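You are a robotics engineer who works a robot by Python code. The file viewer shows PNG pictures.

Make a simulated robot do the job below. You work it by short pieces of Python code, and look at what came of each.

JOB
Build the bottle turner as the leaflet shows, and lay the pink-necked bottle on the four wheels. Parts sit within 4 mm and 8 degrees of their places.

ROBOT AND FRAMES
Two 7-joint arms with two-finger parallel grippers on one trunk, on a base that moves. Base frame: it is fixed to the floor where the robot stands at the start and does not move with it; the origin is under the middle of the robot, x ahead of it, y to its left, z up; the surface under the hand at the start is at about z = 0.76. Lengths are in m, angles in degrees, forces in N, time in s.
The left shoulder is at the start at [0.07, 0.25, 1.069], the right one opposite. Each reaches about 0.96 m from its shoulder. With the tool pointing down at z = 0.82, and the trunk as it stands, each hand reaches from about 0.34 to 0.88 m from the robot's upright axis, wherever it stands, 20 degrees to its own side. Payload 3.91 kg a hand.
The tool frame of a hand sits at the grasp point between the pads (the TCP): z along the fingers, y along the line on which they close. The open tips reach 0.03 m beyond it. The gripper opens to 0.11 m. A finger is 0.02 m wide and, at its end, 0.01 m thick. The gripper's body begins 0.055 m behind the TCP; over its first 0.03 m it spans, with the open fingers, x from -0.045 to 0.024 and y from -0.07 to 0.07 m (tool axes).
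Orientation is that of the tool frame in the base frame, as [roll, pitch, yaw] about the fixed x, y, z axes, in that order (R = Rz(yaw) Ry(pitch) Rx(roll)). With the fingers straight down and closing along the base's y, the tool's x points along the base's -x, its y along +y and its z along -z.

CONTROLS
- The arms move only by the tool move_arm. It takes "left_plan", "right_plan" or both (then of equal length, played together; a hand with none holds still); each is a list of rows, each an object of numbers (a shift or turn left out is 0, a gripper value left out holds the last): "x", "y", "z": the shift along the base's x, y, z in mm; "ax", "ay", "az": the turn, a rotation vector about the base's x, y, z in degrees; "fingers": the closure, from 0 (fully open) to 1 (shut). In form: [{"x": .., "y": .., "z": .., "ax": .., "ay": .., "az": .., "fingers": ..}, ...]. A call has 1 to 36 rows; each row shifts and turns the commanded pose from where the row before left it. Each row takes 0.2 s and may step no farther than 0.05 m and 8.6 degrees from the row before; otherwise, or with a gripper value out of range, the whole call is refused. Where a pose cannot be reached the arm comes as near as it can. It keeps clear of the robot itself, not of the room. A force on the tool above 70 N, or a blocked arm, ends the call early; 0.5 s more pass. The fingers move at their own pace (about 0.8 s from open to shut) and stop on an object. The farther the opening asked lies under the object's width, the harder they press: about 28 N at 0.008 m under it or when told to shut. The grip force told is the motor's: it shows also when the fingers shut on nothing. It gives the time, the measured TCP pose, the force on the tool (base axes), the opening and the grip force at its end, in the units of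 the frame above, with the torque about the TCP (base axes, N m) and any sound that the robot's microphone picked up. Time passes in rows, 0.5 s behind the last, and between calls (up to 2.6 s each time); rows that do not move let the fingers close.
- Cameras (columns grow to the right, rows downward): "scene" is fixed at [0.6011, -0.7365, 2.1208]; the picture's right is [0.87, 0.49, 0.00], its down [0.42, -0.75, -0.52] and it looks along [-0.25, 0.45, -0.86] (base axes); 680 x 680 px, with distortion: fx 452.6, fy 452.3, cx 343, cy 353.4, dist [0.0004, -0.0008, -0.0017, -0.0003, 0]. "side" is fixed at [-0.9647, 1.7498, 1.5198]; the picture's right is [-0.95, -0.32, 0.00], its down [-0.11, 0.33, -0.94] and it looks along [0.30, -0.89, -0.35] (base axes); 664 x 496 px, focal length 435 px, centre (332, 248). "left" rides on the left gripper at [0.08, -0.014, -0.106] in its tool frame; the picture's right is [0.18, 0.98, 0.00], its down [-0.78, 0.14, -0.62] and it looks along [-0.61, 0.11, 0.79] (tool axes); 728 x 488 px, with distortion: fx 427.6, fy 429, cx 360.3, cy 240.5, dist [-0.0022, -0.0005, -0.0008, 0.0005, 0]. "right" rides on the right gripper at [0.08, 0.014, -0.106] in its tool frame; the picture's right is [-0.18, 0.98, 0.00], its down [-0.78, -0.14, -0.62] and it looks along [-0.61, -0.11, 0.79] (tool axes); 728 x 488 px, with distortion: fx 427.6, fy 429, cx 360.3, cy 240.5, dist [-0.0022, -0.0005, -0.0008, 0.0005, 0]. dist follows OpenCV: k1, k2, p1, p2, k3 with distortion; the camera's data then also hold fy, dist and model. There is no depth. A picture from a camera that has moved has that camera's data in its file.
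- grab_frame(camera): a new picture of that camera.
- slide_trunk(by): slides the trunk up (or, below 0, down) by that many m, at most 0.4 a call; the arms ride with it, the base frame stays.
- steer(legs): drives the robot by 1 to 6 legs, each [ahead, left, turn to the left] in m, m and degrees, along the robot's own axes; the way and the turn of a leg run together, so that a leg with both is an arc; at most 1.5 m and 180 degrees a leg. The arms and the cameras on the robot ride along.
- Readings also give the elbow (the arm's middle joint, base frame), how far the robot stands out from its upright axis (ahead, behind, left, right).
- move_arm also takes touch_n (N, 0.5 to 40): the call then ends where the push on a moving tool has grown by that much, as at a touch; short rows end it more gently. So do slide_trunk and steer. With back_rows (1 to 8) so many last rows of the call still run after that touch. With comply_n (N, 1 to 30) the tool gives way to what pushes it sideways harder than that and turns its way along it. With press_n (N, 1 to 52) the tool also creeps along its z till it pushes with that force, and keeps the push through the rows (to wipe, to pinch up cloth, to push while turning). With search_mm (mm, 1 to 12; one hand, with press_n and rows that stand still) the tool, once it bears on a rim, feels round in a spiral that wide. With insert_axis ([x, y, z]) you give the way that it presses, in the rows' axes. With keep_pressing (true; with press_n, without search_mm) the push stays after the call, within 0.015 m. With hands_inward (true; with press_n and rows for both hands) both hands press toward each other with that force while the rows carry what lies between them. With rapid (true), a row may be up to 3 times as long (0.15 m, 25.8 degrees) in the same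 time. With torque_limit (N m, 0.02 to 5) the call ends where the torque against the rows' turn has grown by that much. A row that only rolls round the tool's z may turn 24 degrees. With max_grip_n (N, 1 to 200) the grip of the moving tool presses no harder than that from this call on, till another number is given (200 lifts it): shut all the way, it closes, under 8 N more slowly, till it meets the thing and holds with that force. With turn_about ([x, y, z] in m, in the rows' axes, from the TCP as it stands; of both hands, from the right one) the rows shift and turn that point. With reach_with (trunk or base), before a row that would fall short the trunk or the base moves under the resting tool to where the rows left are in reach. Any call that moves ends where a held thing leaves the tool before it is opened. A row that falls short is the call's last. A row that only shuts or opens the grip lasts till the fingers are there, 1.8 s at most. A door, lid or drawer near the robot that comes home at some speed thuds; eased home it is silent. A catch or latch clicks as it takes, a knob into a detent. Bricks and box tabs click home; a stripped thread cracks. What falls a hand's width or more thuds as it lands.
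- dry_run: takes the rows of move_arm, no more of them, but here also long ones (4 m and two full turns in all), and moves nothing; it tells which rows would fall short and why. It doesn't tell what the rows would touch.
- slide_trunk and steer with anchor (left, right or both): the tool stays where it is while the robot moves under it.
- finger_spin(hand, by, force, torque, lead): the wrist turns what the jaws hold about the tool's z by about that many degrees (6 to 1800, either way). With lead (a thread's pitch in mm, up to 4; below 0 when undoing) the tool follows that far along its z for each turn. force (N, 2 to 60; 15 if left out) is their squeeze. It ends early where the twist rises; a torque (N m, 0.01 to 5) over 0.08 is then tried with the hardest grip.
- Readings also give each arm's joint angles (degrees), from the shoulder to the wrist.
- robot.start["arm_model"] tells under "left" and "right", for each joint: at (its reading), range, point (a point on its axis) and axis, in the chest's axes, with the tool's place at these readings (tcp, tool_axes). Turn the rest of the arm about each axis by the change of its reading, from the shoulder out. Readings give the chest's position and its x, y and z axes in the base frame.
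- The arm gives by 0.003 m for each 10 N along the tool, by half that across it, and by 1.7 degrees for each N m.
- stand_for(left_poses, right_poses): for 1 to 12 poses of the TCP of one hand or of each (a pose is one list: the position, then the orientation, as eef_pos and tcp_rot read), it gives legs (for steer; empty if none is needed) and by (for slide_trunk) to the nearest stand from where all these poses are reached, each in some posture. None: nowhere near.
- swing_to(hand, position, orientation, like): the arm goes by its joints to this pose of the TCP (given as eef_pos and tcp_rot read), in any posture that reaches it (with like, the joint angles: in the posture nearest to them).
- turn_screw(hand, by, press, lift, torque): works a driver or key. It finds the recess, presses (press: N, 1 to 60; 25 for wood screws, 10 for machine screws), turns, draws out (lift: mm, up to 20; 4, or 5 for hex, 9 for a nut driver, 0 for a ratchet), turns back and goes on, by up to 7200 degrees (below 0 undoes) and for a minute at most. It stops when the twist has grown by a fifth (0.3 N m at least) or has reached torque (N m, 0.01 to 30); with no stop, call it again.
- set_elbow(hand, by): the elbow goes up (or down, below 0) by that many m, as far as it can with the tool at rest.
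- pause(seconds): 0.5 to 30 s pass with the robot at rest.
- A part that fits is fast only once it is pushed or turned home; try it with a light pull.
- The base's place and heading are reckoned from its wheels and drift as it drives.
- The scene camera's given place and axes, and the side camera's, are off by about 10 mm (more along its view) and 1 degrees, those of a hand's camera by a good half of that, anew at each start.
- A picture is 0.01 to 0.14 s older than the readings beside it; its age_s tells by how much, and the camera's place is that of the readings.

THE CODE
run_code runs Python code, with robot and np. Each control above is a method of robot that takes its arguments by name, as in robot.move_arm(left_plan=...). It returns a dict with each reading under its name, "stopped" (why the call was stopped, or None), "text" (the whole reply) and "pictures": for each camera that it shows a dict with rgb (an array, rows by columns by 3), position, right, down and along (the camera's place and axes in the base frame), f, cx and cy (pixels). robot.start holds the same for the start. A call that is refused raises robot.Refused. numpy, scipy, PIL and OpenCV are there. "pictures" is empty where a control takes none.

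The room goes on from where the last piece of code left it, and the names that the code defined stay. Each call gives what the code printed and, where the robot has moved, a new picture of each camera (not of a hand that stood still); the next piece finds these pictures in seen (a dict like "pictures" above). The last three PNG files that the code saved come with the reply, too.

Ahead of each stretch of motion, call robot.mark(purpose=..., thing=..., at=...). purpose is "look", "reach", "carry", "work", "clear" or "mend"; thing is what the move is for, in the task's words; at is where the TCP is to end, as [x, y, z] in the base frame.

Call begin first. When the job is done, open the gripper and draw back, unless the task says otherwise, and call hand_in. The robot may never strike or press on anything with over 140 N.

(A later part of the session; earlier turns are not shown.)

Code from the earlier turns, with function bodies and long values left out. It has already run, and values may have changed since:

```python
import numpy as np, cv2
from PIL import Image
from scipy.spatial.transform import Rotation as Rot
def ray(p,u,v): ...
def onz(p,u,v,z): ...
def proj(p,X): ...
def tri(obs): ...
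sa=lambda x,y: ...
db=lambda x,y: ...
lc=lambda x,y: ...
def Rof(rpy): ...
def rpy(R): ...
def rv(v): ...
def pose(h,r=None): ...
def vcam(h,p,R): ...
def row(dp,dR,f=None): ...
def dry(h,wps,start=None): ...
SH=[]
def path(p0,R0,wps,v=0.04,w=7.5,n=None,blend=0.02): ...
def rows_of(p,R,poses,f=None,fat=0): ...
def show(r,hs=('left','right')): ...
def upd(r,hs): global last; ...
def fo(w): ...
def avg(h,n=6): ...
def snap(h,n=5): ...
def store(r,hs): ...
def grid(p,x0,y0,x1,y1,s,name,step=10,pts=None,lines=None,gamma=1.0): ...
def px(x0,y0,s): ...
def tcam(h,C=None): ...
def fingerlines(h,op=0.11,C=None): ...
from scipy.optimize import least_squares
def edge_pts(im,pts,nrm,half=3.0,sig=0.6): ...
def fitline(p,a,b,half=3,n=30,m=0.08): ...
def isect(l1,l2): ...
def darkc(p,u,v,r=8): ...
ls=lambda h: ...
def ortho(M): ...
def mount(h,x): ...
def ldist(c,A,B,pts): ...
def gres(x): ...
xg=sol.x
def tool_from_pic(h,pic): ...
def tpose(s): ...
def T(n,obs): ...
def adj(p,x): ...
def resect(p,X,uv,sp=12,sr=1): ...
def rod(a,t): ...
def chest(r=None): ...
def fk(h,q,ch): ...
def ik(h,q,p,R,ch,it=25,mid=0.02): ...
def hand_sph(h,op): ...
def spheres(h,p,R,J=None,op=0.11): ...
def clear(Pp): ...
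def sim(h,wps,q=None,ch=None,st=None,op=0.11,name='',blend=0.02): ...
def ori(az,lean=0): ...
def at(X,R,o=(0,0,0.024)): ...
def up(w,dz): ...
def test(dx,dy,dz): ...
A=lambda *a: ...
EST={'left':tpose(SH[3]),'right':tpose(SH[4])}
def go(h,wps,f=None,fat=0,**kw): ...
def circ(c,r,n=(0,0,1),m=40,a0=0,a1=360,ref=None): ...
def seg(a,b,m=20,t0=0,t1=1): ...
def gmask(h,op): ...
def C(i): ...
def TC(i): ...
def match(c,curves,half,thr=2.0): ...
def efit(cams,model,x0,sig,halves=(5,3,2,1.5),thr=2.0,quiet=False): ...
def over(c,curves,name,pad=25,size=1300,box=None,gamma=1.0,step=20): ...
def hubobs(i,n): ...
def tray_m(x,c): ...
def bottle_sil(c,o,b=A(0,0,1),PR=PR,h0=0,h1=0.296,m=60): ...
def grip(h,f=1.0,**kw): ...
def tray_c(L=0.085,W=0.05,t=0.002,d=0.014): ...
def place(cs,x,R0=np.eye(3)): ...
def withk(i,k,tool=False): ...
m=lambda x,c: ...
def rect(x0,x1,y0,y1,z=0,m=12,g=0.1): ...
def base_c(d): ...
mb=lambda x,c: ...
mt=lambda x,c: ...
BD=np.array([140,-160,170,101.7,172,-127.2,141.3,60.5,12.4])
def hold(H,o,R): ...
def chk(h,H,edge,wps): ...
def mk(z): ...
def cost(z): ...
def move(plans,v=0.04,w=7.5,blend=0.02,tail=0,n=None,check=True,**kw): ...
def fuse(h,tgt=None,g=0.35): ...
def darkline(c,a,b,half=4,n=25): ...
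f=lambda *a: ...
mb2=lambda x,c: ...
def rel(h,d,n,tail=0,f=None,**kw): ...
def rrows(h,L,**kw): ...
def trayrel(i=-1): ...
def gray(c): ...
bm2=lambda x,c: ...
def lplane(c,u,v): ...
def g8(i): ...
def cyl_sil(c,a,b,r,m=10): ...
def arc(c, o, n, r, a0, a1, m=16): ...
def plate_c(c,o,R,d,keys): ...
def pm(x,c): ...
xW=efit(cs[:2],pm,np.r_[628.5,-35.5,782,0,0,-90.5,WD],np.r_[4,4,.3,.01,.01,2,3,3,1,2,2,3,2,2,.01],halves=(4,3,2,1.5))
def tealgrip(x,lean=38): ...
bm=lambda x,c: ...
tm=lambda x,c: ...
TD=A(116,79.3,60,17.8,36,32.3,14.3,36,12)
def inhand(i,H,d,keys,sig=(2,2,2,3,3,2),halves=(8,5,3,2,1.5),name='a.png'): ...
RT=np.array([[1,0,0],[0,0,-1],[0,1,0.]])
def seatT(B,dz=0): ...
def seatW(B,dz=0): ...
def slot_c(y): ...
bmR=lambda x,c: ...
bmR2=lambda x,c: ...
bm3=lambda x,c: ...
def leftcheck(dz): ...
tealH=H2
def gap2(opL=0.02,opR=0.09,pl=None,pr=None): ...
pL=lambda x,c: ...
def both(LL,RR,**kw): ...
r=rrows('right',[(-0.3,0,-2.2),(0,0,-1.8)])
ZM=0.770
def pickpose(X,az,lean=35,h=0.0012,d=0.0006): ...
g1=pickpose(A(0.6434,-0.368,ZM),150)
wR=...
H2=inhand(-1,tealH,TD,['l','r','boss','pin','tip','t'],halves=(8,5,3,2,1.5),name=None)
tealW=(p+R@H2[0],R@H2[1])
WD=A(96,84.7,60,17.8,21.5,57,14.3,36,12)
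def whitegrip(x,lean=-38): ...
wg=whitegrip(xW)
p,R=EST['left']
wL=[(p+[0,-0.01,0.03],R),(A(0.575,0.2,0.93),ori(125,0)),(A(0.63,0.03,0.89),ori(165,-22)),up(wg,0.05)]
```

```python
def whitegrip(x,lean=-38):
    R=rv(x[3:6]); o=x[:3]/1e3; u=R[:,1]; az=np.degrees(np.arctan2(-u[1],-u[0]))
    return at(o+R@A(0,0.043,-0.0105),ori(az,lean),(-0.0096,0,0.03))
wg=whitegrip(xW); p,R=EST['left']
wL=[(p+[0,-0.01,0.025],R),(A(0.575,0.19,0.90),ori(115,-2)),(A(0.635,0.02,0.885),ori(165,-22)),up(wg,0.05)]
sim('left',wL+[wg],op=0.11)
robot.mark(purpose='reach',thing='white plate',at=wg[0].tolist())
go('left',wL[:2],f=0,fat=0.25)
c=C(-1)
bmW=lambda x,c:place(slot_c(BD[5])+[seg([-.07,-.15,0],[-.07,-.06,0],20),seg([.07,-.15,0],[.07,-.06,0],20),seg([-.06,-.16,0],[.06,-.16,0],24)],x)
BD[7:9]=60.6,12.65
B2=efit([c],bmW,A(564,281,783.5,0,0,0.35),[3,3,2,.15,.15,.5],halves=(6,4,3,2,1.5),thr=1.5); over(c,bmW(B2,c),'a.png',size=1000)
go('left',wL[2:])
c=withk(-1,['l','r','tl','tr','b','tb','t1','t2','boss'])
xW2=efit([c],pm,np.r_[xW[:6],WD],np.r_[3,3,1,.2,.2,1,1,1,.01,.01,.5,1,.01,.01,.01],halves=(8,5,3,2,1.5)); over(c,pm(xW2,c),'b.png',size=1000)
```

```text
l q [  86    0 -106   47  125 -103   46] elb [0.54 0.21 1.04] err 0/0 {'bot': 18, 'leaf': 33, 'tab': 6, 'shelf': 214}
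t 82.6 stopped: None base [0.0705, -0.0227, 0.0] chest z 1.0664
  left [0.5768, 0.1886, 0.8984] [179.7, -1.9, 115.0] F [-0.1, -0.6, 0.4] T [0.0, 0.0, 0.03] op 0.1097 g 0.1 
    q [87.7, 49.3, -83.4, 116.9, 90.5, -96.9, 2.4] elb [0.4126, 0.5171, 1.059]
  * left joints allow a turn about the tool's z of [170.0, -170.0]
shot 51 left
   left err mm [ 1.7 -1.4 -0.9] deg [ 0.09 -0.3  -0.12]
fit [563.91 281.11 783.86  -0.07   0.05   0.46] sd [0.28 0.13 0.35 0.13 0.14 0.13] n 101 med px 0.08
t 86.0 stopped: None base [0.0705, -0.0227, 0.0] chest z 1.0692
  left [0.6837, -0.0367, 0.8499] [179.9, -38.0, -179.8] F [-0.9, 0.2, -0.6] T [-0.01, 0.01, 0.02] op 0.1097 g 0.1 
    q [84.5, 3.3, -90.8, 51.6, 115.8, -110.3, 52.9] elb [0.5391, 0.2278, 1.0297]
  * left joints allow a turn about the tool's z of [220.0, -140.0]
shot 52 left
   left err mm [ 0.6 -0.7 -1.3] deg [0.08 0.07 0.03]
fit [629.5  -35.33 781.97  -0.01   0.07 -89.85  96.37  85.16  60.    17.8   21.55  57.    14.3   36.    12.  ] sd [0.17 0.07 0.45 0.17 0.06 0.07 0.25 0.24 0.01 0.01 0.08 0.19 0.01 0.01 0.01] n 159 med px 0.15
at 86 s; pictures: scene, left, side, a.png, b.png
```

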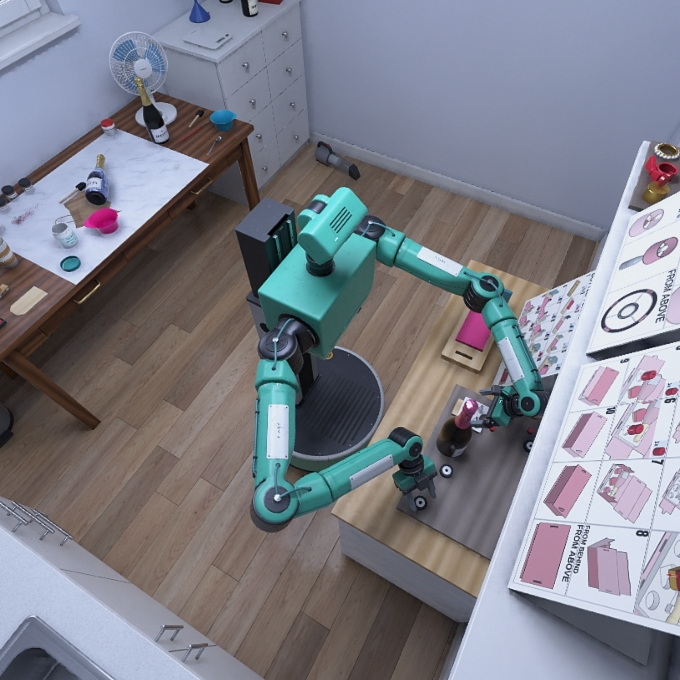

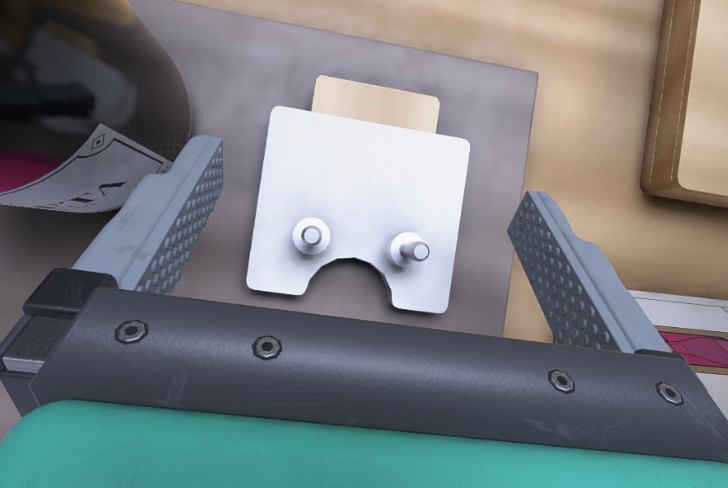

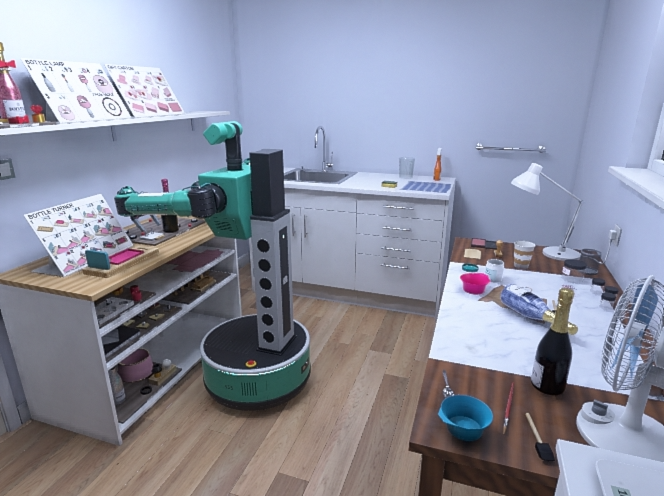

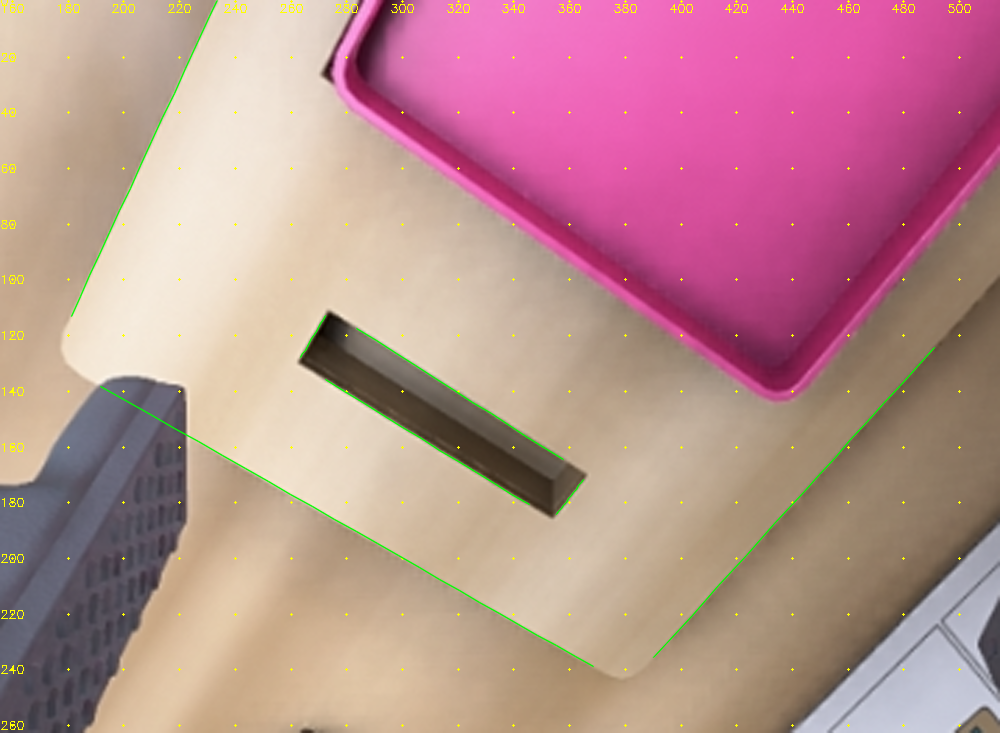

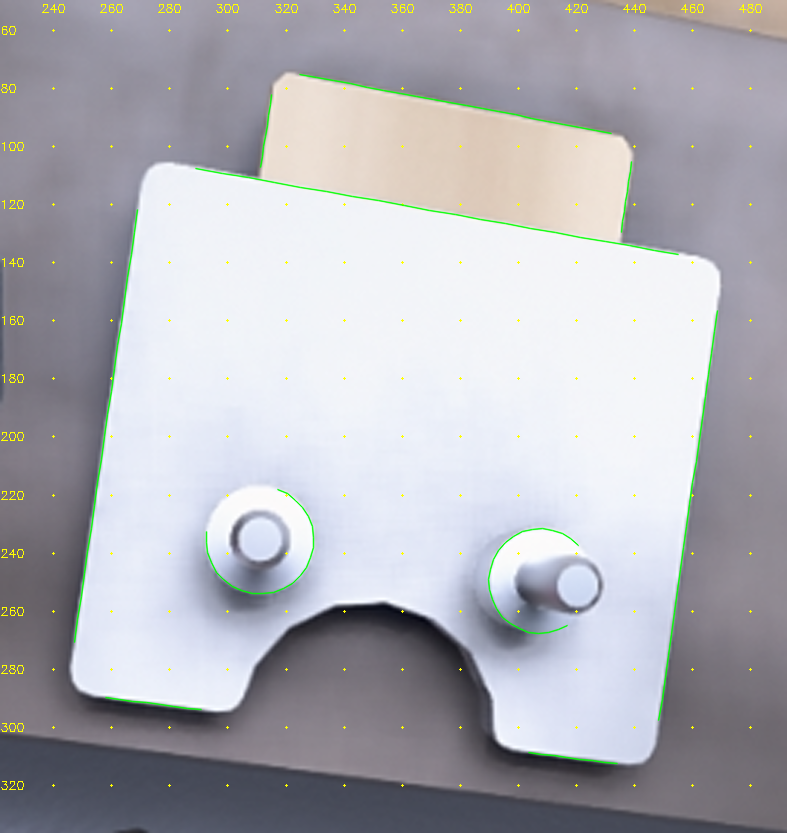

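```python
WD=A(96.2,85,60,17.8,21.5,57,14.3,36,12); xW2[2]=782.3
wg=whitegrip(xW2)
r=go('left',[wg],v=0.016)
WK=['l','r','tl','tr','b','tb','t1','t2','boss']
p,R=EST['left']; whH=inhand(-1,(R.T@(xW2[:3]/1e3-p),R.T@rv(xW2[3:6])),WD,WK,sig=(2,2,2,.3,.3,.5),name=None)
print('offset y',whH[0][1]*1e3)
assert not r['bad'] and abs(whH[0][1])<0.003 and np.linalg.norm(r['left_ft_force'])<4
grip('left')
robot.mark(purpose='carry',thing='white plate',at=hold(whH,*seatW(B2))[0].tolist())
p,R=EST['left']; go('left',[(p+[0,0.002,0.03],R),(p+[-0.008,0.018,0.06],R)],v=0.025,blend=0.01)
whH=inhand(-1,(whH[0]*[1,0,1],whH[1]),WD,WK,sig=(2,2,2,1,2,1))
wL=[(A(0.61,0.06,0.885),ori(150,-8)),hold(whH,*seatW(B2,0.05)),hold(whH,*seatW(B2,0.0225))]
sim('left',wL+[hold(whH,*seatW(B2))],op=0.096); chk('left',whH,np.vstack(rect(-.048,.048,-.018,.085,-0.006,g=0)),wL[:2])
```

```text
t 87.5 stopped: None base [0.0705, -0.0226, 0.0] chest z 1.0693
  left [0.6847, -0.0346, 0.8031] [180.0, -38.0, -179.9] F [0.8, 0.6, 3.0] T [-0.12, -0.02, 0.04] op 0.1095 g 0.1 
    q [81.3, 2.4, -93.0, 49.2, 113.9, -107.3, 49.8] elb [0.5337, 0.2215, 1.0115]
  * left joints allow a turn about the tool's z of [220.0, -130.0]
shot 53 left
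   left err mm [1.5 0.8 1.4] deg [-0.05  0.13 -0.11]
fit [-0.47  0.42  1.07 -0.05 -0.05  0.01] sd [0.07 0.05 0.1  0.12 0.07 0.1 ] n 142 med px 0.16
offset y 0.11127018492718707
t 88.4 stopped: None base [0.0705, -0.0226, 0.0] chest z 1.0692
  left [0.6846, -0.0343, 0.8031] [180.0, -38.0, -179.9] F [-1.2, 1.0, 4.1] T [-0.06, 0.0, -0.01] op 0.0957 g 28.1 
    q [81.3, 2.4, -93.0, 49.2, 113.9, -107.4, 49.8] elb [0.5337, 0.2215, 1.0115]
  * left_mean force [0.42, 0.16, 3.36]
  * right_mean force [-0.18, 0.0, 0.06]
  * left joints allow a turn about the tool's z of [220.0, -130.0]
shot 54 left
   left err mm [0.9 0.8 0.9] deg [-0.03  0.09 -0.06]
t 89.9 stopped: None base [0.0705, -0.0227, 0.0] chest z 1.0716
  left [0.6758, -0.0174, 0.8613] [179.8, -38.1, -179.8] F [1.0, 0.5, -0.9] T [0.02, -0.02, 0.02] op 0.0957 g 28.4 
    q [87.2, 7.1, -94.5, 57.3, 120.2, -108.3, 53.9] elb [0.5412, 0.2557, 1.0498]
  * left joints allow a turn about the tool's z of [220.0, -140.0]
shot 55 left
   left err mm [-0.2 -0.4 -1.1] deg [ 0.13  0.13 -0.06]
fit [-0.18  0.38 -0.02 -0.06 -0.12  0.05] sd [0.07 0.06 0.12 0.12 0.1  0.1 ] n 126 med px 0.21
         l q [ 71  67 -85 114 123 -48 -63] elb [0.3  0.59 1.02] err 0/0 {'bot': 41, 'leaf': 42, 'tab': 38, 'shelf': 221}
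part clearance {'bot': 0.055, 'leaf': 0.044, 'tab': 0.019, 'shelf': 0.424}
at 90 s; pictures: scene, left, side, a.png
```

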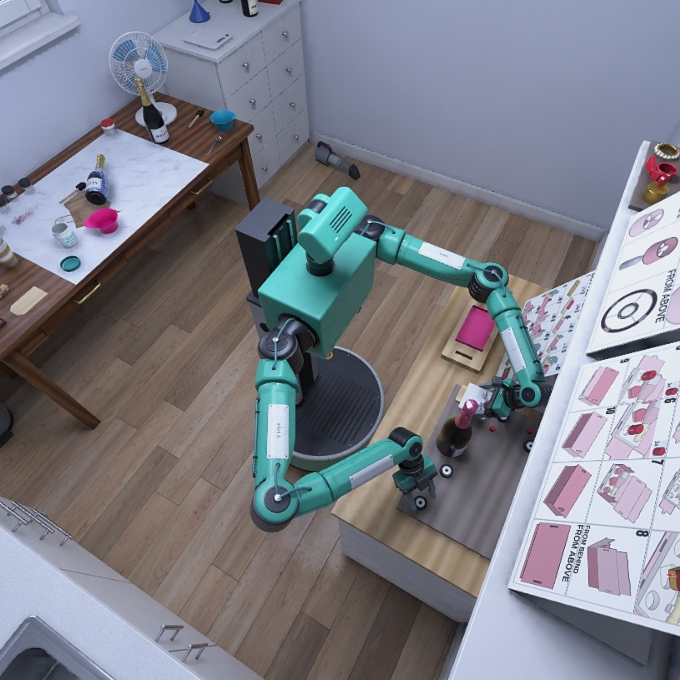

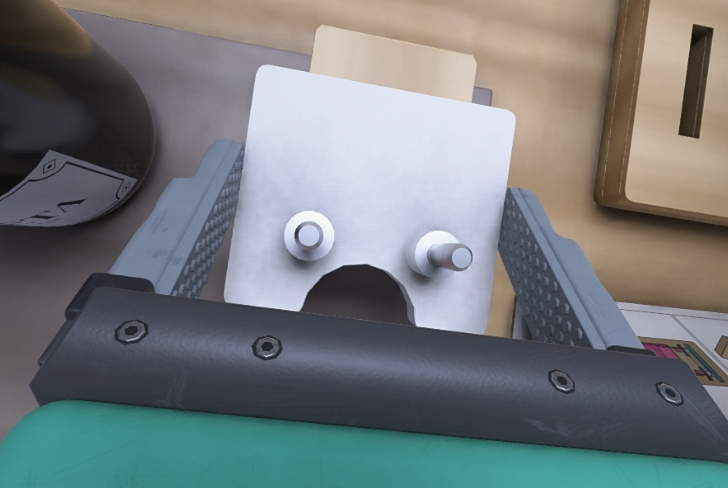

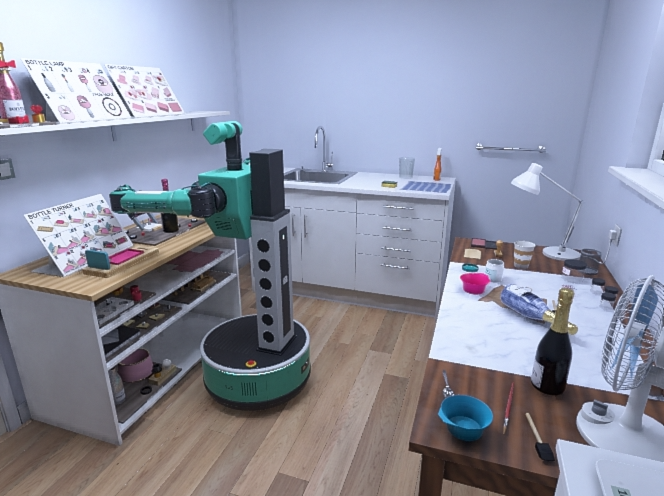

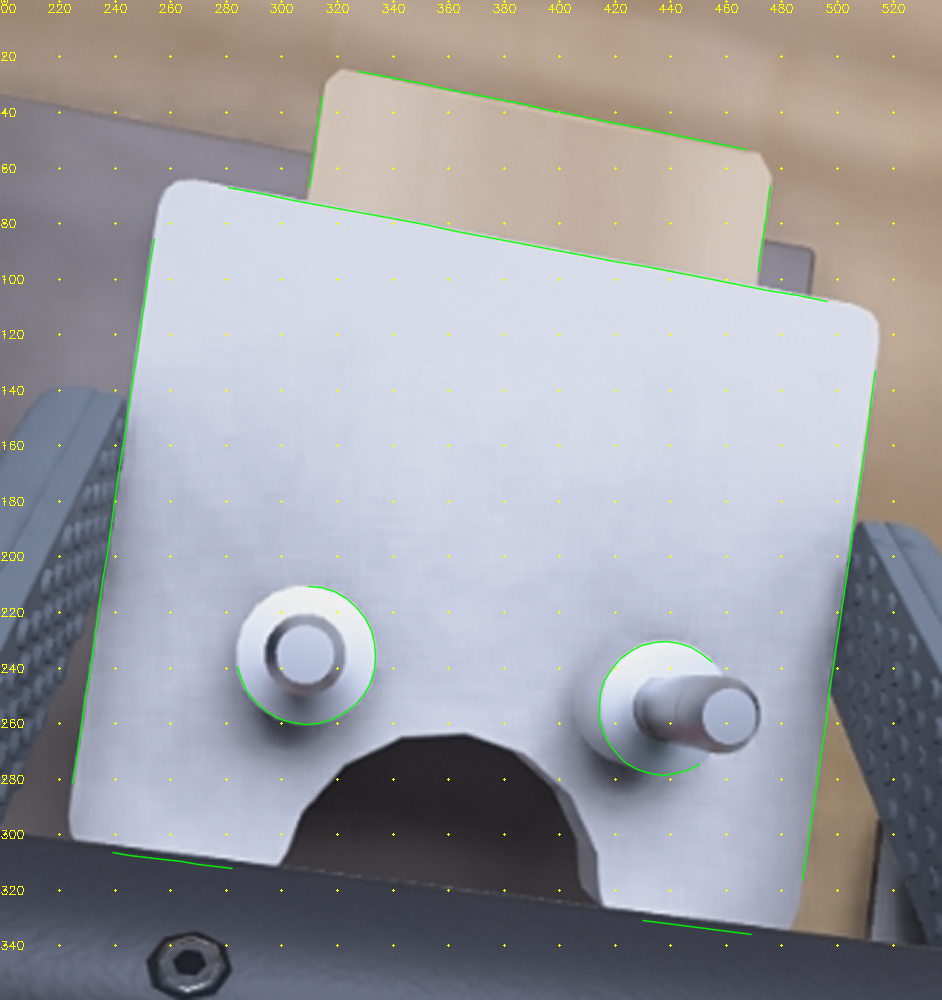

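```python
def fedges(i):
    s=SH[i]; c=TC(i); out={}
    for sg,k in((-1,'m'),(1,'p')):
        y=sg*(s['op']/2+0.0001); a,b=proj(c,[[0.0096,y,0.0295],[0.0096,y,-0.03]])
        l=fitline(c,a,b,half=3.5,n=50); l=fitline(c,l[0],l[1],half=2,n=50); ys=[]
        for q in l[:2]:
            o,r=ray(c,*q); ys.append((o+r*(0.0096-o[0])/r[0])[1]*1e3)
        out[k]=(np.round(np.array(ys)-sg*s['op']*500,2),round(l[2],2))
    return out
for i in(0,2,52,55,54,6,8,19,37,1,4,20,21,23,24,49,50): print(i,SH[i]['h'],SH[i]['op'],fedges(i))
ims=[]
for i,box in((55,(190,130,290,230)),(55,(470,170,570,270)),(10,(335,150,435,250))):
    grid(TC(i),*box,5,'a.png',0,lines=fingerlines('left',SH[i]['op']),gamma=0.7); ims.append(np.array(Image.open('a.png')))
ims2=[]
for i,box in((50,(230,175,330,275)),(50,(420,145,520,245)),(19,(335,150,435,250))):
    grid(TC(i),*box,5,'a.png',0,lines=fingerlines(SH[i]['h'],SH[i]['op']),gamma=0.6); ims2.append(np.array(Image.open('a.png')))
Image.fromarray(np.vstack([np.hstack(ims),np.hstack(ims2)])).save('a.png')
```

```text
0 left 0.11 {'m': (array([-0.11, -0.12]), 0.11), 'p': (array([0.08, 0.2 ]), 0.09)}
2 left 0.11 {'m': (array([0.06, 0.16]), 0.23), 'p': (array([0.34, 0.14]), 0.22)}
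52 left 0.1097 {'m': (array([-0.19, -0.11]), 0.04), 'p': (array([0.22, 0.21]), 0.03)}
55 left 0.0957 {'m': (array([-0.01,  0.1 ]), 0.06), 'p': (array([ 0.01, -0.  ]), 0.05)}
54 left 0.0957 {'m': (array([-0. ,  0.1]), 0.08), 'p': (array([-0., -0.]), 0.03)}
6 left 0.0263 {'m': (array([-0.08,  0.08]), 0.42), 'p': (array([0.69, 0.7 ]), 0.1)}
8 left 0.0263 {'m': (array([-0.04,  0.12]), 0.19), 'p': (array([0.6 , 0.77]), 0.16)}
19 left 0.0162 {'m': (array([-0.08, -0.22]), 0.76), 'p': (array([0.36, 0.81]), 0.31)}
37 left 0.0162 {'m': (array([-0.38, -0.38]), 0.48), 'p': (array([0.29, 0.7 ]), 0.33)}
1 right 0.1103 {'m': (array([0.2 , 0.06]), 0.11), 'p': (array([0.1 , 0.01]), 0.06)}
4 right 0.1103 {'m': (array([0.19, 0.06]), 0.08), 'p': (array([0.11, 0.01]), 0.06)}
20 right 0.1103 {'m': (array([0.12, 0.23]), 0.08), 'p': (array([ 0.18, -0.11]), 0.31)}
21 right 0.1022 {'m': (array([0.02, 0.06]), 0.07), 'p': (array([-0.11, -0.3 ]), 0.4)}
23 right 0.0867 {'m': (array([-0.5 , -0.12]), 0.17), 'p': (array([0.4, 0.3]), 0.3)}
24 right 0.0867 {'m': (array([-0.57, -0.56]), 0.04), 'p': (array([0.19, 0.18]), 0.07)}
49 right 0.1036 {'m': (array([-0.51, -0.47]), 0.03), 'p': (array([0.1 , 0.09]), 0.07)}
50 right 0.0564 {'m': (array([0.49, 0.23]), 0.92), 'p': (array([ 0.7 , -0.12]), 0.4)}
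at 90 s; pictures: a.png
```

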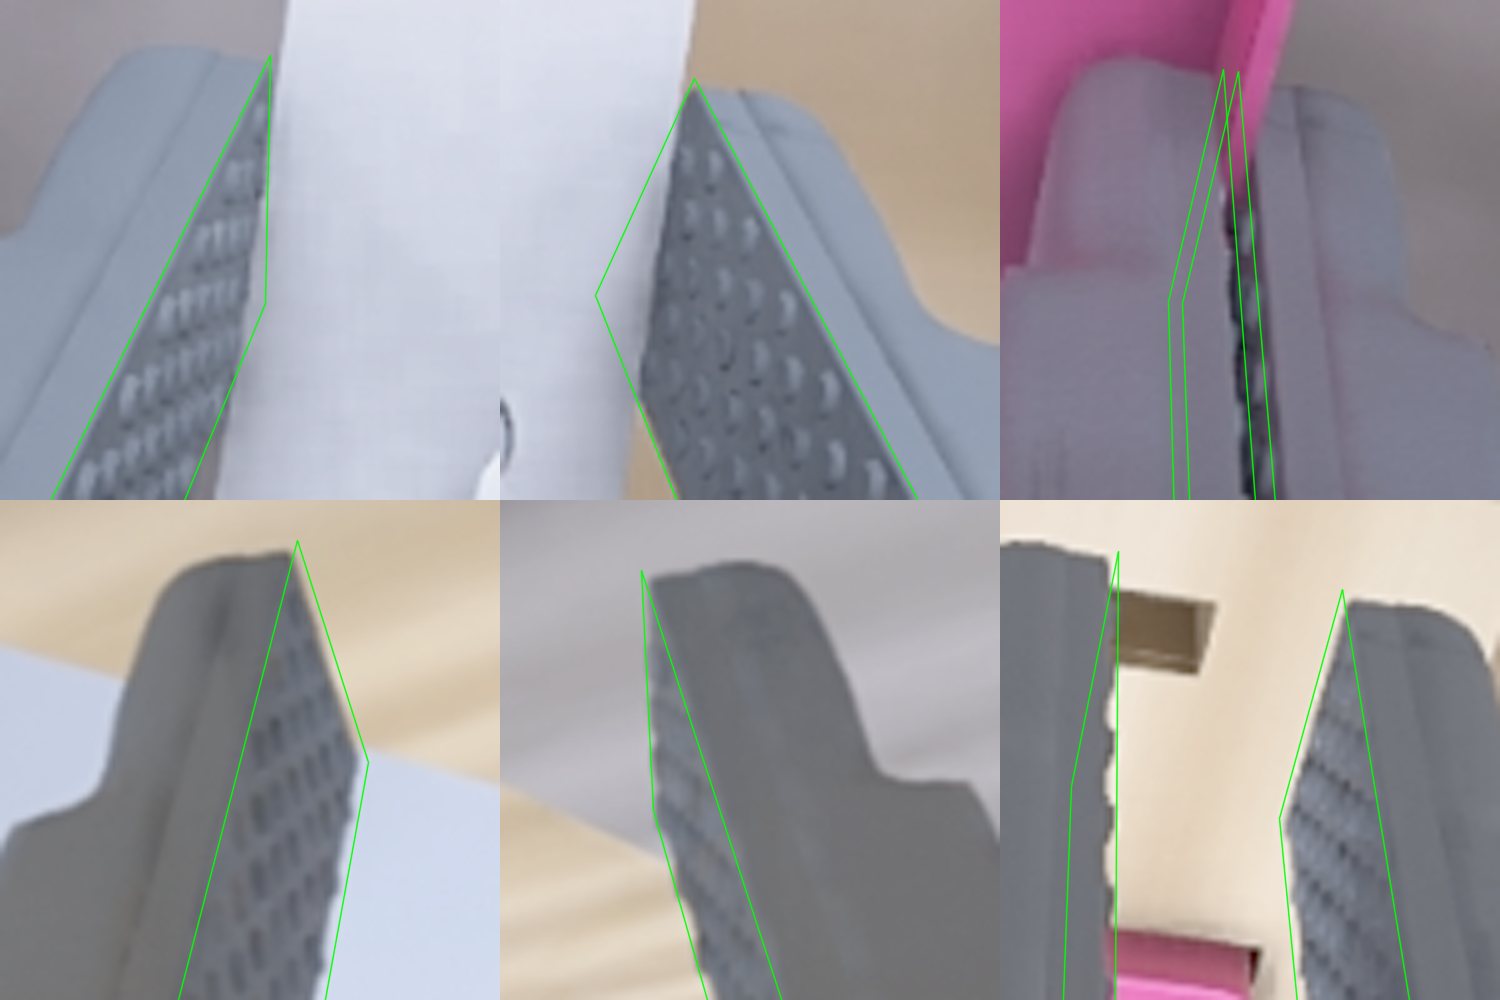

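```python
def gres2(x):
    r=gres(x); r[-2]=(x[20]-55.65)/0.05; r[-5]=(x[14]-30)/0.3; return r
sol=least_squares(gres2,xg,loss='soft_l1'); xg=sol.x; print(xg)
CAM={'left':mount('left',xg[:6]),'right':mount('right',xg[6:12])}
B2=efit([C(51)],bmW,A(563.7,281.7,785.2,0,0,0.4),[3,3,2,.15,.15,.5],halves=(3,2,1.5),thr=1.5)
B3=efit([C(55)],lambda x,c:bmW(x,c)[:4]+bmW(x,c)[5:],B2,[3,3,2,.15,.15,.5],halves=(6,4,3,2,1.5),thr=1.5)
B1=efit([C(24)],bmR,B2,[3,3,2,.15,.15,.5],halves=(4,3,2,1.5),thr=1.5)
whH=inhand(55,(whH[0]+[0.0007,0,-0.0013],whH[1]),WD,WK,sig=(2,2,2,.5,.5,.5),halves=(3,2,1.5),name=None)
BX=np.r_[((B1+B2+B3)/3)[:3],0,0,0.42]; print(BX)
wL=[(A(0.61,0.06,0.89),ori(150,-8)),hold(whH,*seatW(BX,0.05)),hold(whH,*seatW(BX,0.0225))]
go('left',wL,blend=0.012)
whH=inhand(-1,whH,WD,WK,sig=(2,2,2,.5,1,.5),halves=(3,2,1.5),name=None)
c=C(-1); over(c,place(slot_c(BD[5]),BX),'a.png',size=1500,pad=30,step=10)
```

```text
[ -0.2622  -6.1025  -1.427   -0.0113   0.0466  -0.1942   4.1208  -3.2173   2.0514   0.3447  -0.4334  -0.5219   9.6721   9.7629  29.9981  23.6758
 -64.2427  25.0038  45.5735 -56.4507  55.6547]
fit [563.4  281.7  785.15  -0.06   0.05   0.47] sd [0.28 0.13 0.35 0.13 0.14 0.13] n 101 med px 0.08
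fit [564.56 282.03 785.39  -0.     0.05   0.37] sd [0.43 0.32 0.42 0.13 0.14 0.17] n 78 med px 0.10
fit [564.29 281.86 784.58  -0.07   0.04   0.52] sd [0.31 0.13 0.42 0.15 0.15 0.14] n 66 med px 0.10
fit [ 0.08 -0.2   0.05  0.01 -0.07  0.02] sd [0.07 0.05 0.12 0.11 0.11 0.09] n 125 med px 0.19
[564.0831 281.8648 785.0402   0.       0.       0.42  ]
t 94.6 stopped: None base [0.0705, -0.0226, 0.0] chest z 1.0721
  left [0.5635, 0.1776, 0.8612] [-179.6, 51.8, 90.8] F [0.4, -0.5, -1.9] T [-0.04, -0.01, 0.03] op 0.0957 g 28.3 
    q [65.5, 67.4, -75.5, 116.0, 120.1, -51.6, -58.1] elb [0.2978, 0.5865, 1.0026]
  * left joints allow a turn about the tool's z of [120.0, -260.0]
shot 56 left
   left err mm [-0.7 -1.9 -0.8] deg [0.02 0.15 0.14]
fit [ 0.08 -0.11 -0.03  0.1  -0.12 -0.06] sd [0.06 0.05 0.12 0.1  0.13 0.08] n 123 med px 0.16
at 95 s; pictures: scene, left, side, a.png
```

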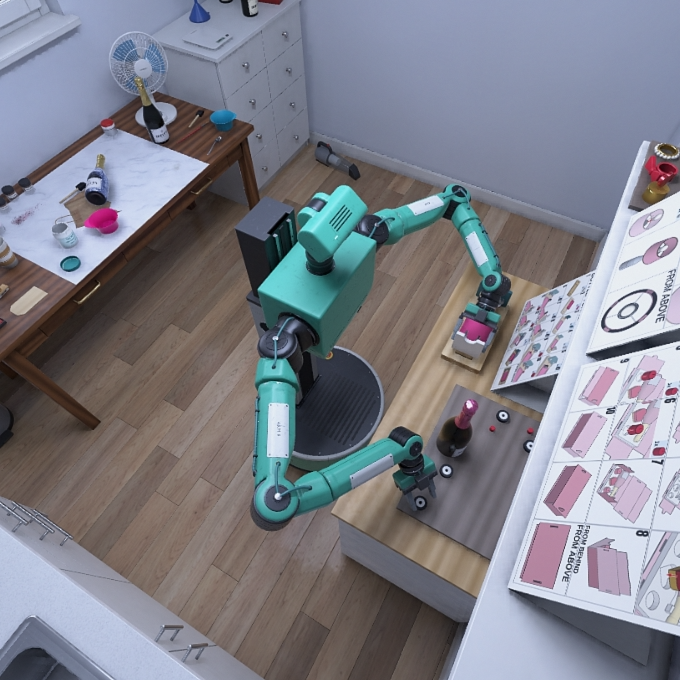

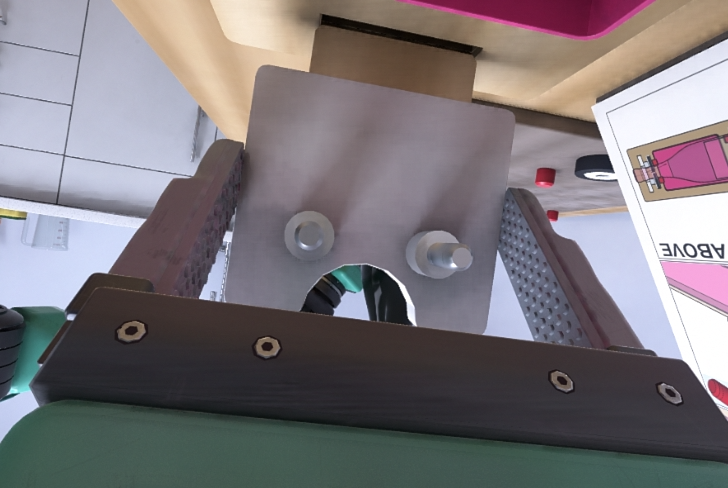

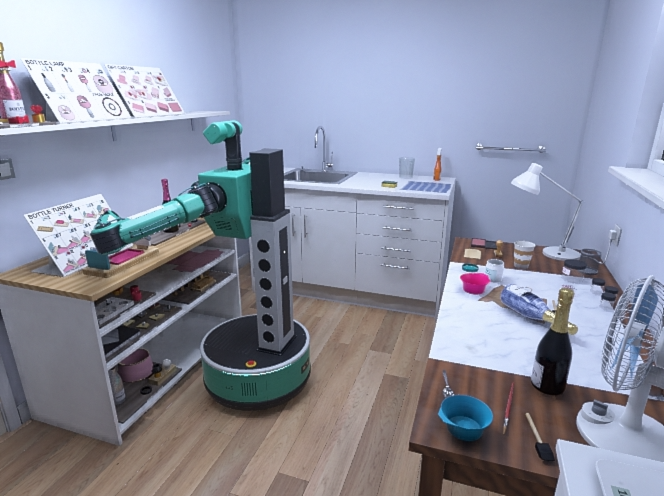

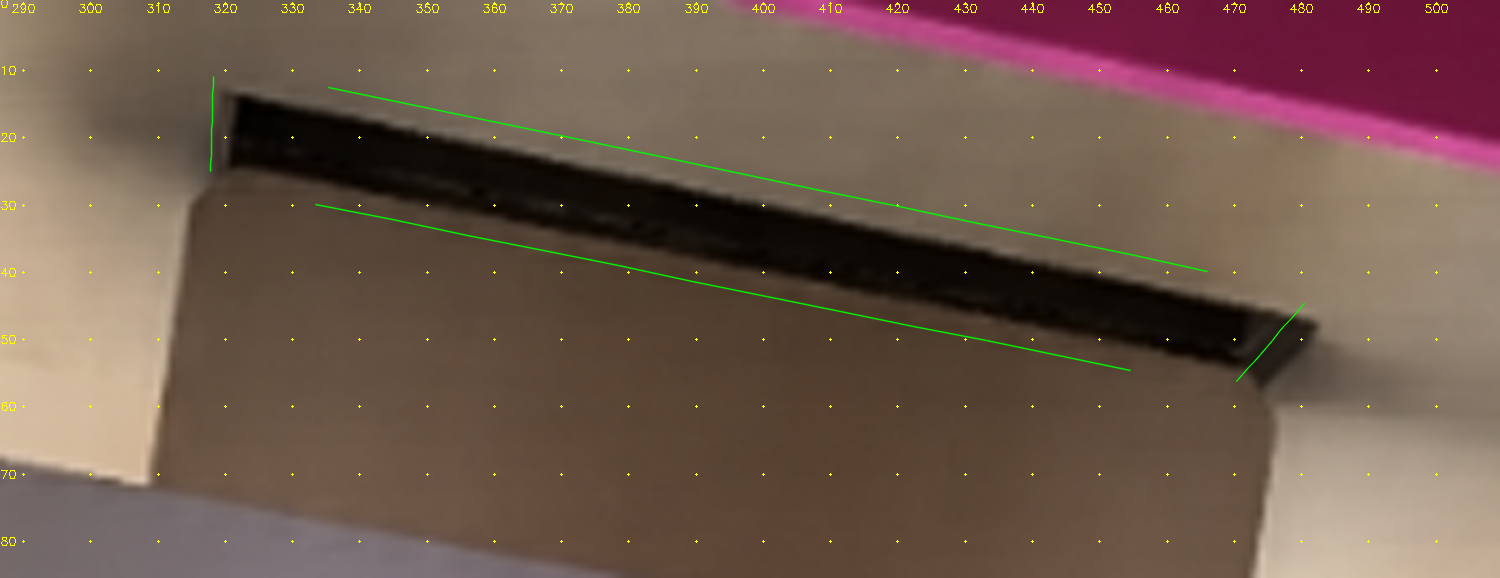

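```python
c=C(56); ys=BD[5]/1e3; hw=BD[7]/2e3; ht=BD[8]/2e3
mW=lambda x,c:place([seg([-hw+.002,ys+ht,0],[hw-.002,ys+ht,0],20),seg([hw,ys+ht-.001,0],[hw,ys-.001,0],12),seg([-hw,ys+ht-.001,0],[-hw,ys-.001,0],6),seg([.07,-.152,0],[.07,-.11,0],20),seg([-.07,-.152,0],[-.07,-.125,0],20),seg([.038,-.16,0],[.062,-.16,0],12),seg([-.062,-.16,0],[-.036,-.16,0],12)],x)
B4=efit([c],mW,BX+[0.5,0,0.9,0,0,0],[1.5,1.5,1.5,.15,.15,.2],halves=(3,2,1.5,1.2),thr=1.2)
over(c,mW(B4,c),'a.png',size=1700,pad=15,step=0,gamma=0.7)
p,R=EST['left']; print('plate - seat mm',(p+R@whH[0]-seatW(B4)[0])*1e3,Rot.from_matrix(R@whH[1]@seatW(B4)[1].T).as_rotvec(degrees=True))
```

```text
fit [565.42 281.69 786.38   0.02   0.     0.19] sd [0.39 0.18 0.25 0.1  0.08 0.15] n 93 med px 0.14
plate - seat mm [-1.2426 -0.3959 20.8439] [-0.1169  0.1636  0.2432]
at 95 s; pictures: a.png
```

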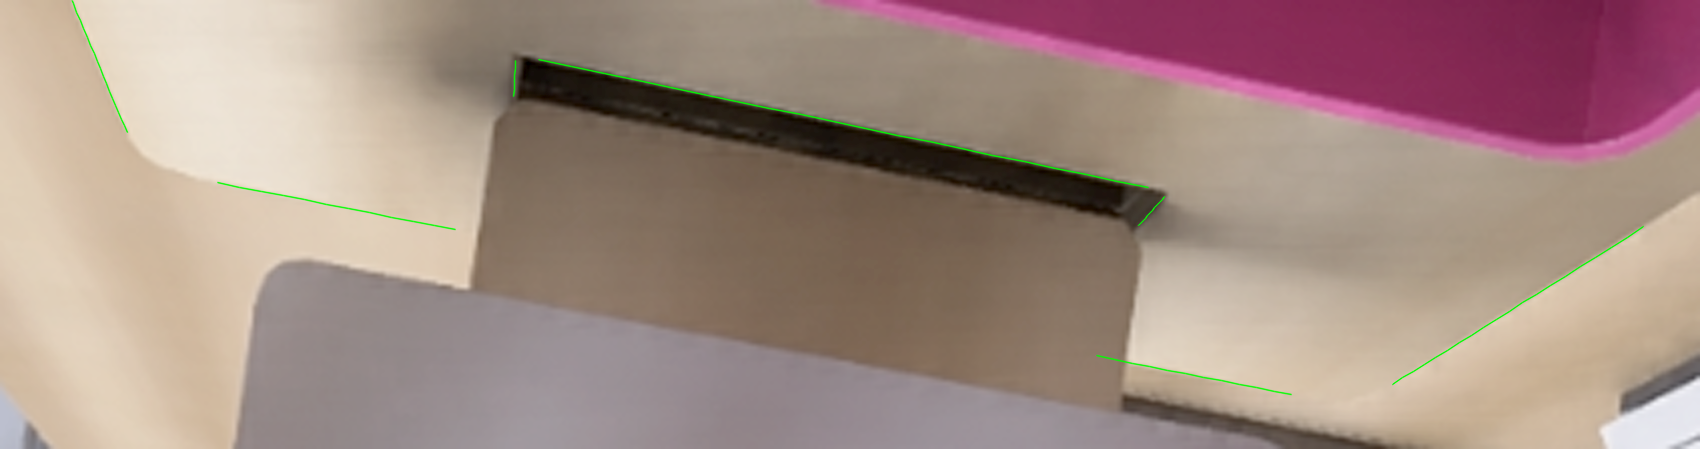

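```python
robot.mark(purpose='work',thing='white plate',at=hold(whH,*seatW(B4))[0].tolist())
r=rrows('left',[(1.15,0.4,-0.5,0.1,-0.1,-0.15),(0,0,-0.8)]+[(0,0,-1.2)]*3+[(0,0,-2)]*11,touch_n=14)
H2=inhand(-1,whH,WD,['l','r','b','boss'],sig=(2,2,2,.5,2,.5),halves=(5,3,2,1.5),name=None)
p,R=EST['left']; print('plate - seat mm',(p+R@H2[0]-seatW(B4)[0])*1e3,Rot.from_matrix(R@H2[1]@seatW(B4)[1].T).as_rotvec(degrees=True))
grid(C(-1),240,40,530,130,5,'a.png',0)
```

```text
t 96.8 stopped: stopped in row 9 (left hand): the force on the tool changed by as much as was asked; the commanded pose now lies on the row's line, as far along as the tool got base [0.0705, -0.0227, 0.0] chest z 1.0719
  left [0.5654, 0.1795, 0.8583] [179.9, 52.4, 90.4] F [0.9, 0.3, 0.2] T [-0.03, -0.04, -0.02] op 0.0957 g 28.1 
    q [64.5, 67.5, -75.1, 115.7, 120.5, -51.1, -59.4] elb [0.2919, 0.5879, 1.0066]
  * left joints allow a turn about the tool's z of [120.0, -260.0]
  * stopped in row 9 (left hand) the force on the tool changed by as much as was asked; the commanded pose now lies on the row's line, as far along as the tool got
shot 57 left
fit [ 0.2  -0.01 -0.44  0.14  0.31  0.18] sd [0.09 0.09 0.14 0.13 0.1  0.1 ] n 86 med px 0.17
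plate - seat mm [-0.8526  0.2401 17.3231] [-0.3982 -0.1351  0.093 ]
at 97 s; pictures: scene, left, side, a.png
```

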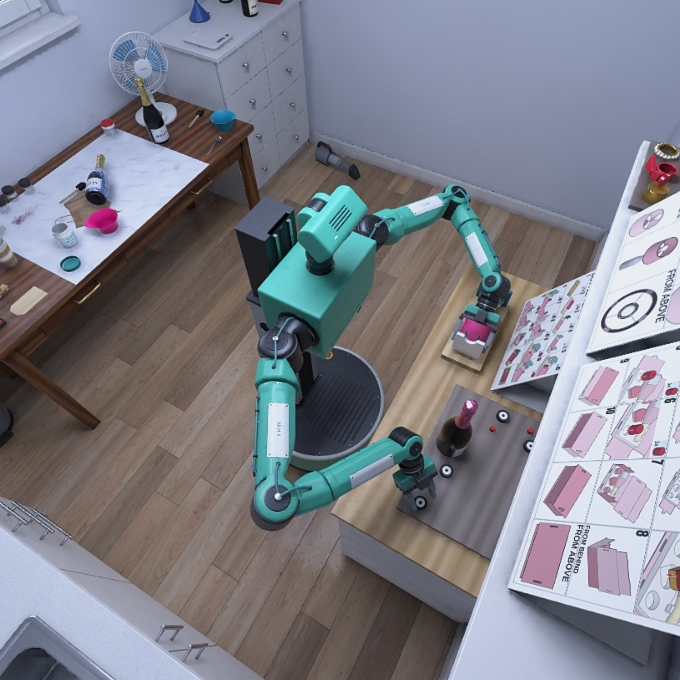

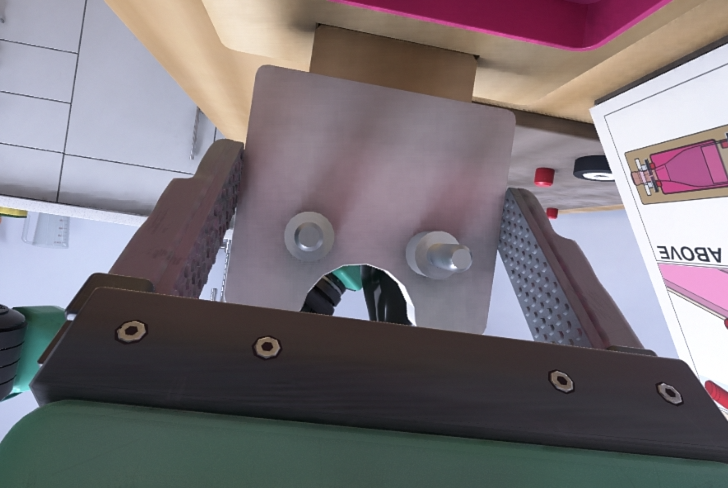

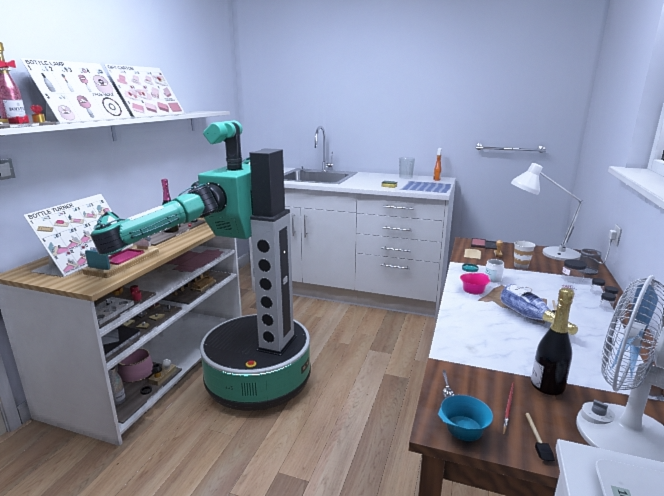

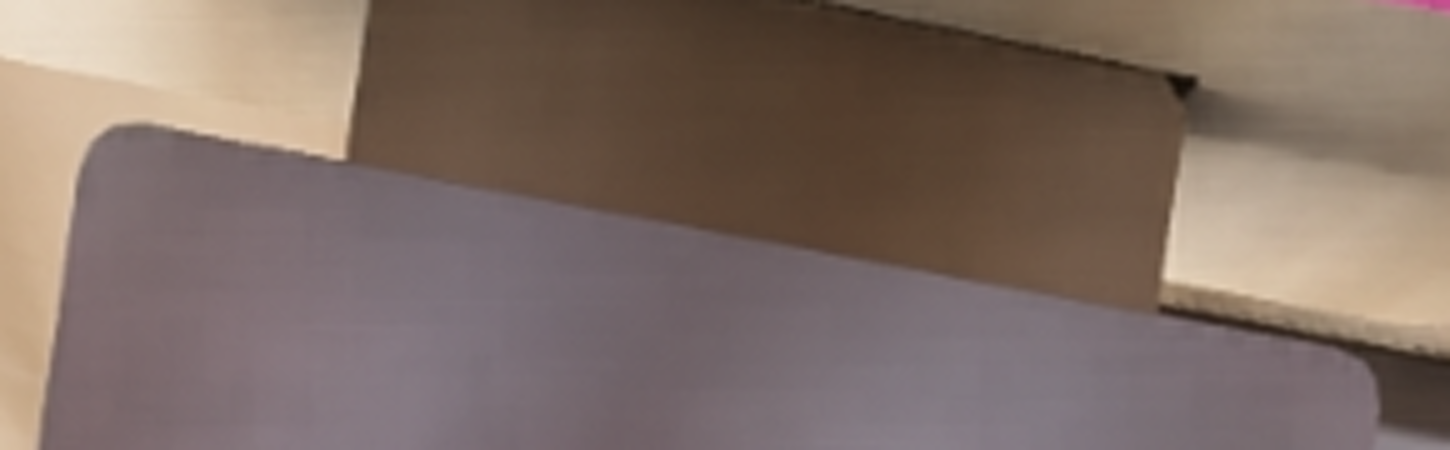

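```python
whH=inhand(-1,whH,WD,['l','r','b','boss','t1','t2'],sig=(2,2,2,.5,1,.5),halves=(3,2,1.5),name=None)
c=C(57)
B5=efit([c],lambda x,c:mW(x,c)[:1]+mW(x,c)[3:],B4,[1.5,1.5,1.5,.15,.15,.2],halves=(3,2,1.5,1.2),thr=1.2)
p,R=EST['left']; print('tab - slot mm',(p+R@(whH[0]+whH[1]@A(0,-0.0178,0))-seatW(B5)[0])*1e3,Rot.from_matrix(R@whH[1]@seatW(B5)[1].T).as_rotvec(degrees=True))
grid(c,305,12,490,70,9,'a.png',10,gamma=0.7)
```

```text
fit [ 0.22 -0.01 -0.47  0.16  0.31  0.19] sd [0.08 0.05 0.13 0.11 0.11 0.09] n 102 med px 0.13
fit [565.   281.51 785.82  -0.     0.01   0.17] sd [0.42 0.19 0.25 0.1  0.09 0.16] n 78 med px 0.08
tab - slot mm [-0.3377  0.3367  0.0944] [-0.4025 -0.1363  0.0936]
at 97 s; pictures: a.png
```

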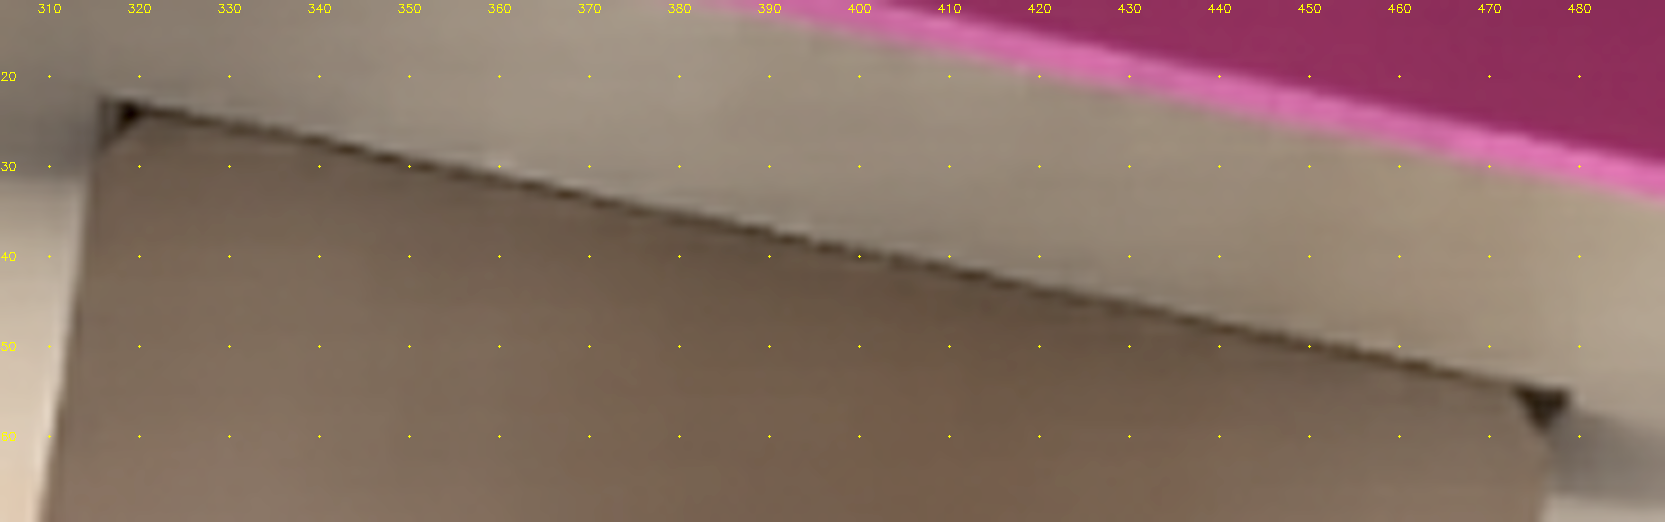

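```python
r=rrows('left',[(0,0,0)]*2,press_n=12,search_mm=2,insert_axis=[0,0,-1])
H2=inhand(-1,whH,WD,['l','r','b','boss'],sig=(2,2,2,.5,2,.5),halves=(5,3,2,1.5),name=None)
p,R=EST['left']; print('plate - seat mm',(p+R@H2[0]-seatW(B5)[0])*1e3,Rot.from_matrix(R@H2[1]@seatW(B5)[1].T).as_rotvec(degrees=True))
grid(C(-1),240,10,530,130,5,'a.png',0)
```

```text
t 103.6 stopped: stopped in row 2 (left hand): it sank and bears again, or is held from two sides; the commanded pose is now the measured one base [0.0706, -0.0227, 0.0] chest z 1.0719
  left [0.5663, 0.1782, 0.8391] [-179.7, 53.8, 90.4] F [0.8, 0.7, -0.2] T [0.11, 0.0, 0.0] op 0.0957 g 27.6 
    q [61.2, 67.0, -74.2, 114.4, 121.4, -50.0, -62.5] elb [0.2974, 0.5843, 0.9938]
  * left_mean force [0.7, 0.46, 6.41]
  * right_mean force [0.0, -0.03, -0.02]
  * left joints allow a turn about the tool's z of [110.0, -260.0]
  * the left tool went since the first touch [0.0008, -0.0001, -0.0182]
  * stopped in row 2 (left hand) it sank and bears again, or is held from two sides; the commanded pose is now the measured one
shot 58 left
fit [ 0.28 -0.   -0.69  0.09  0.07  0.23] sd [0.17 0.16 0.25 0.13 0.03 0.12] n 71 med px 0.45
plate - seat mm [-0.0292 -1.4968  0.5161] [-1.7722 -0.0471 -0.3858]
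at 104 s; pictures: scene, left, side, a.png
```

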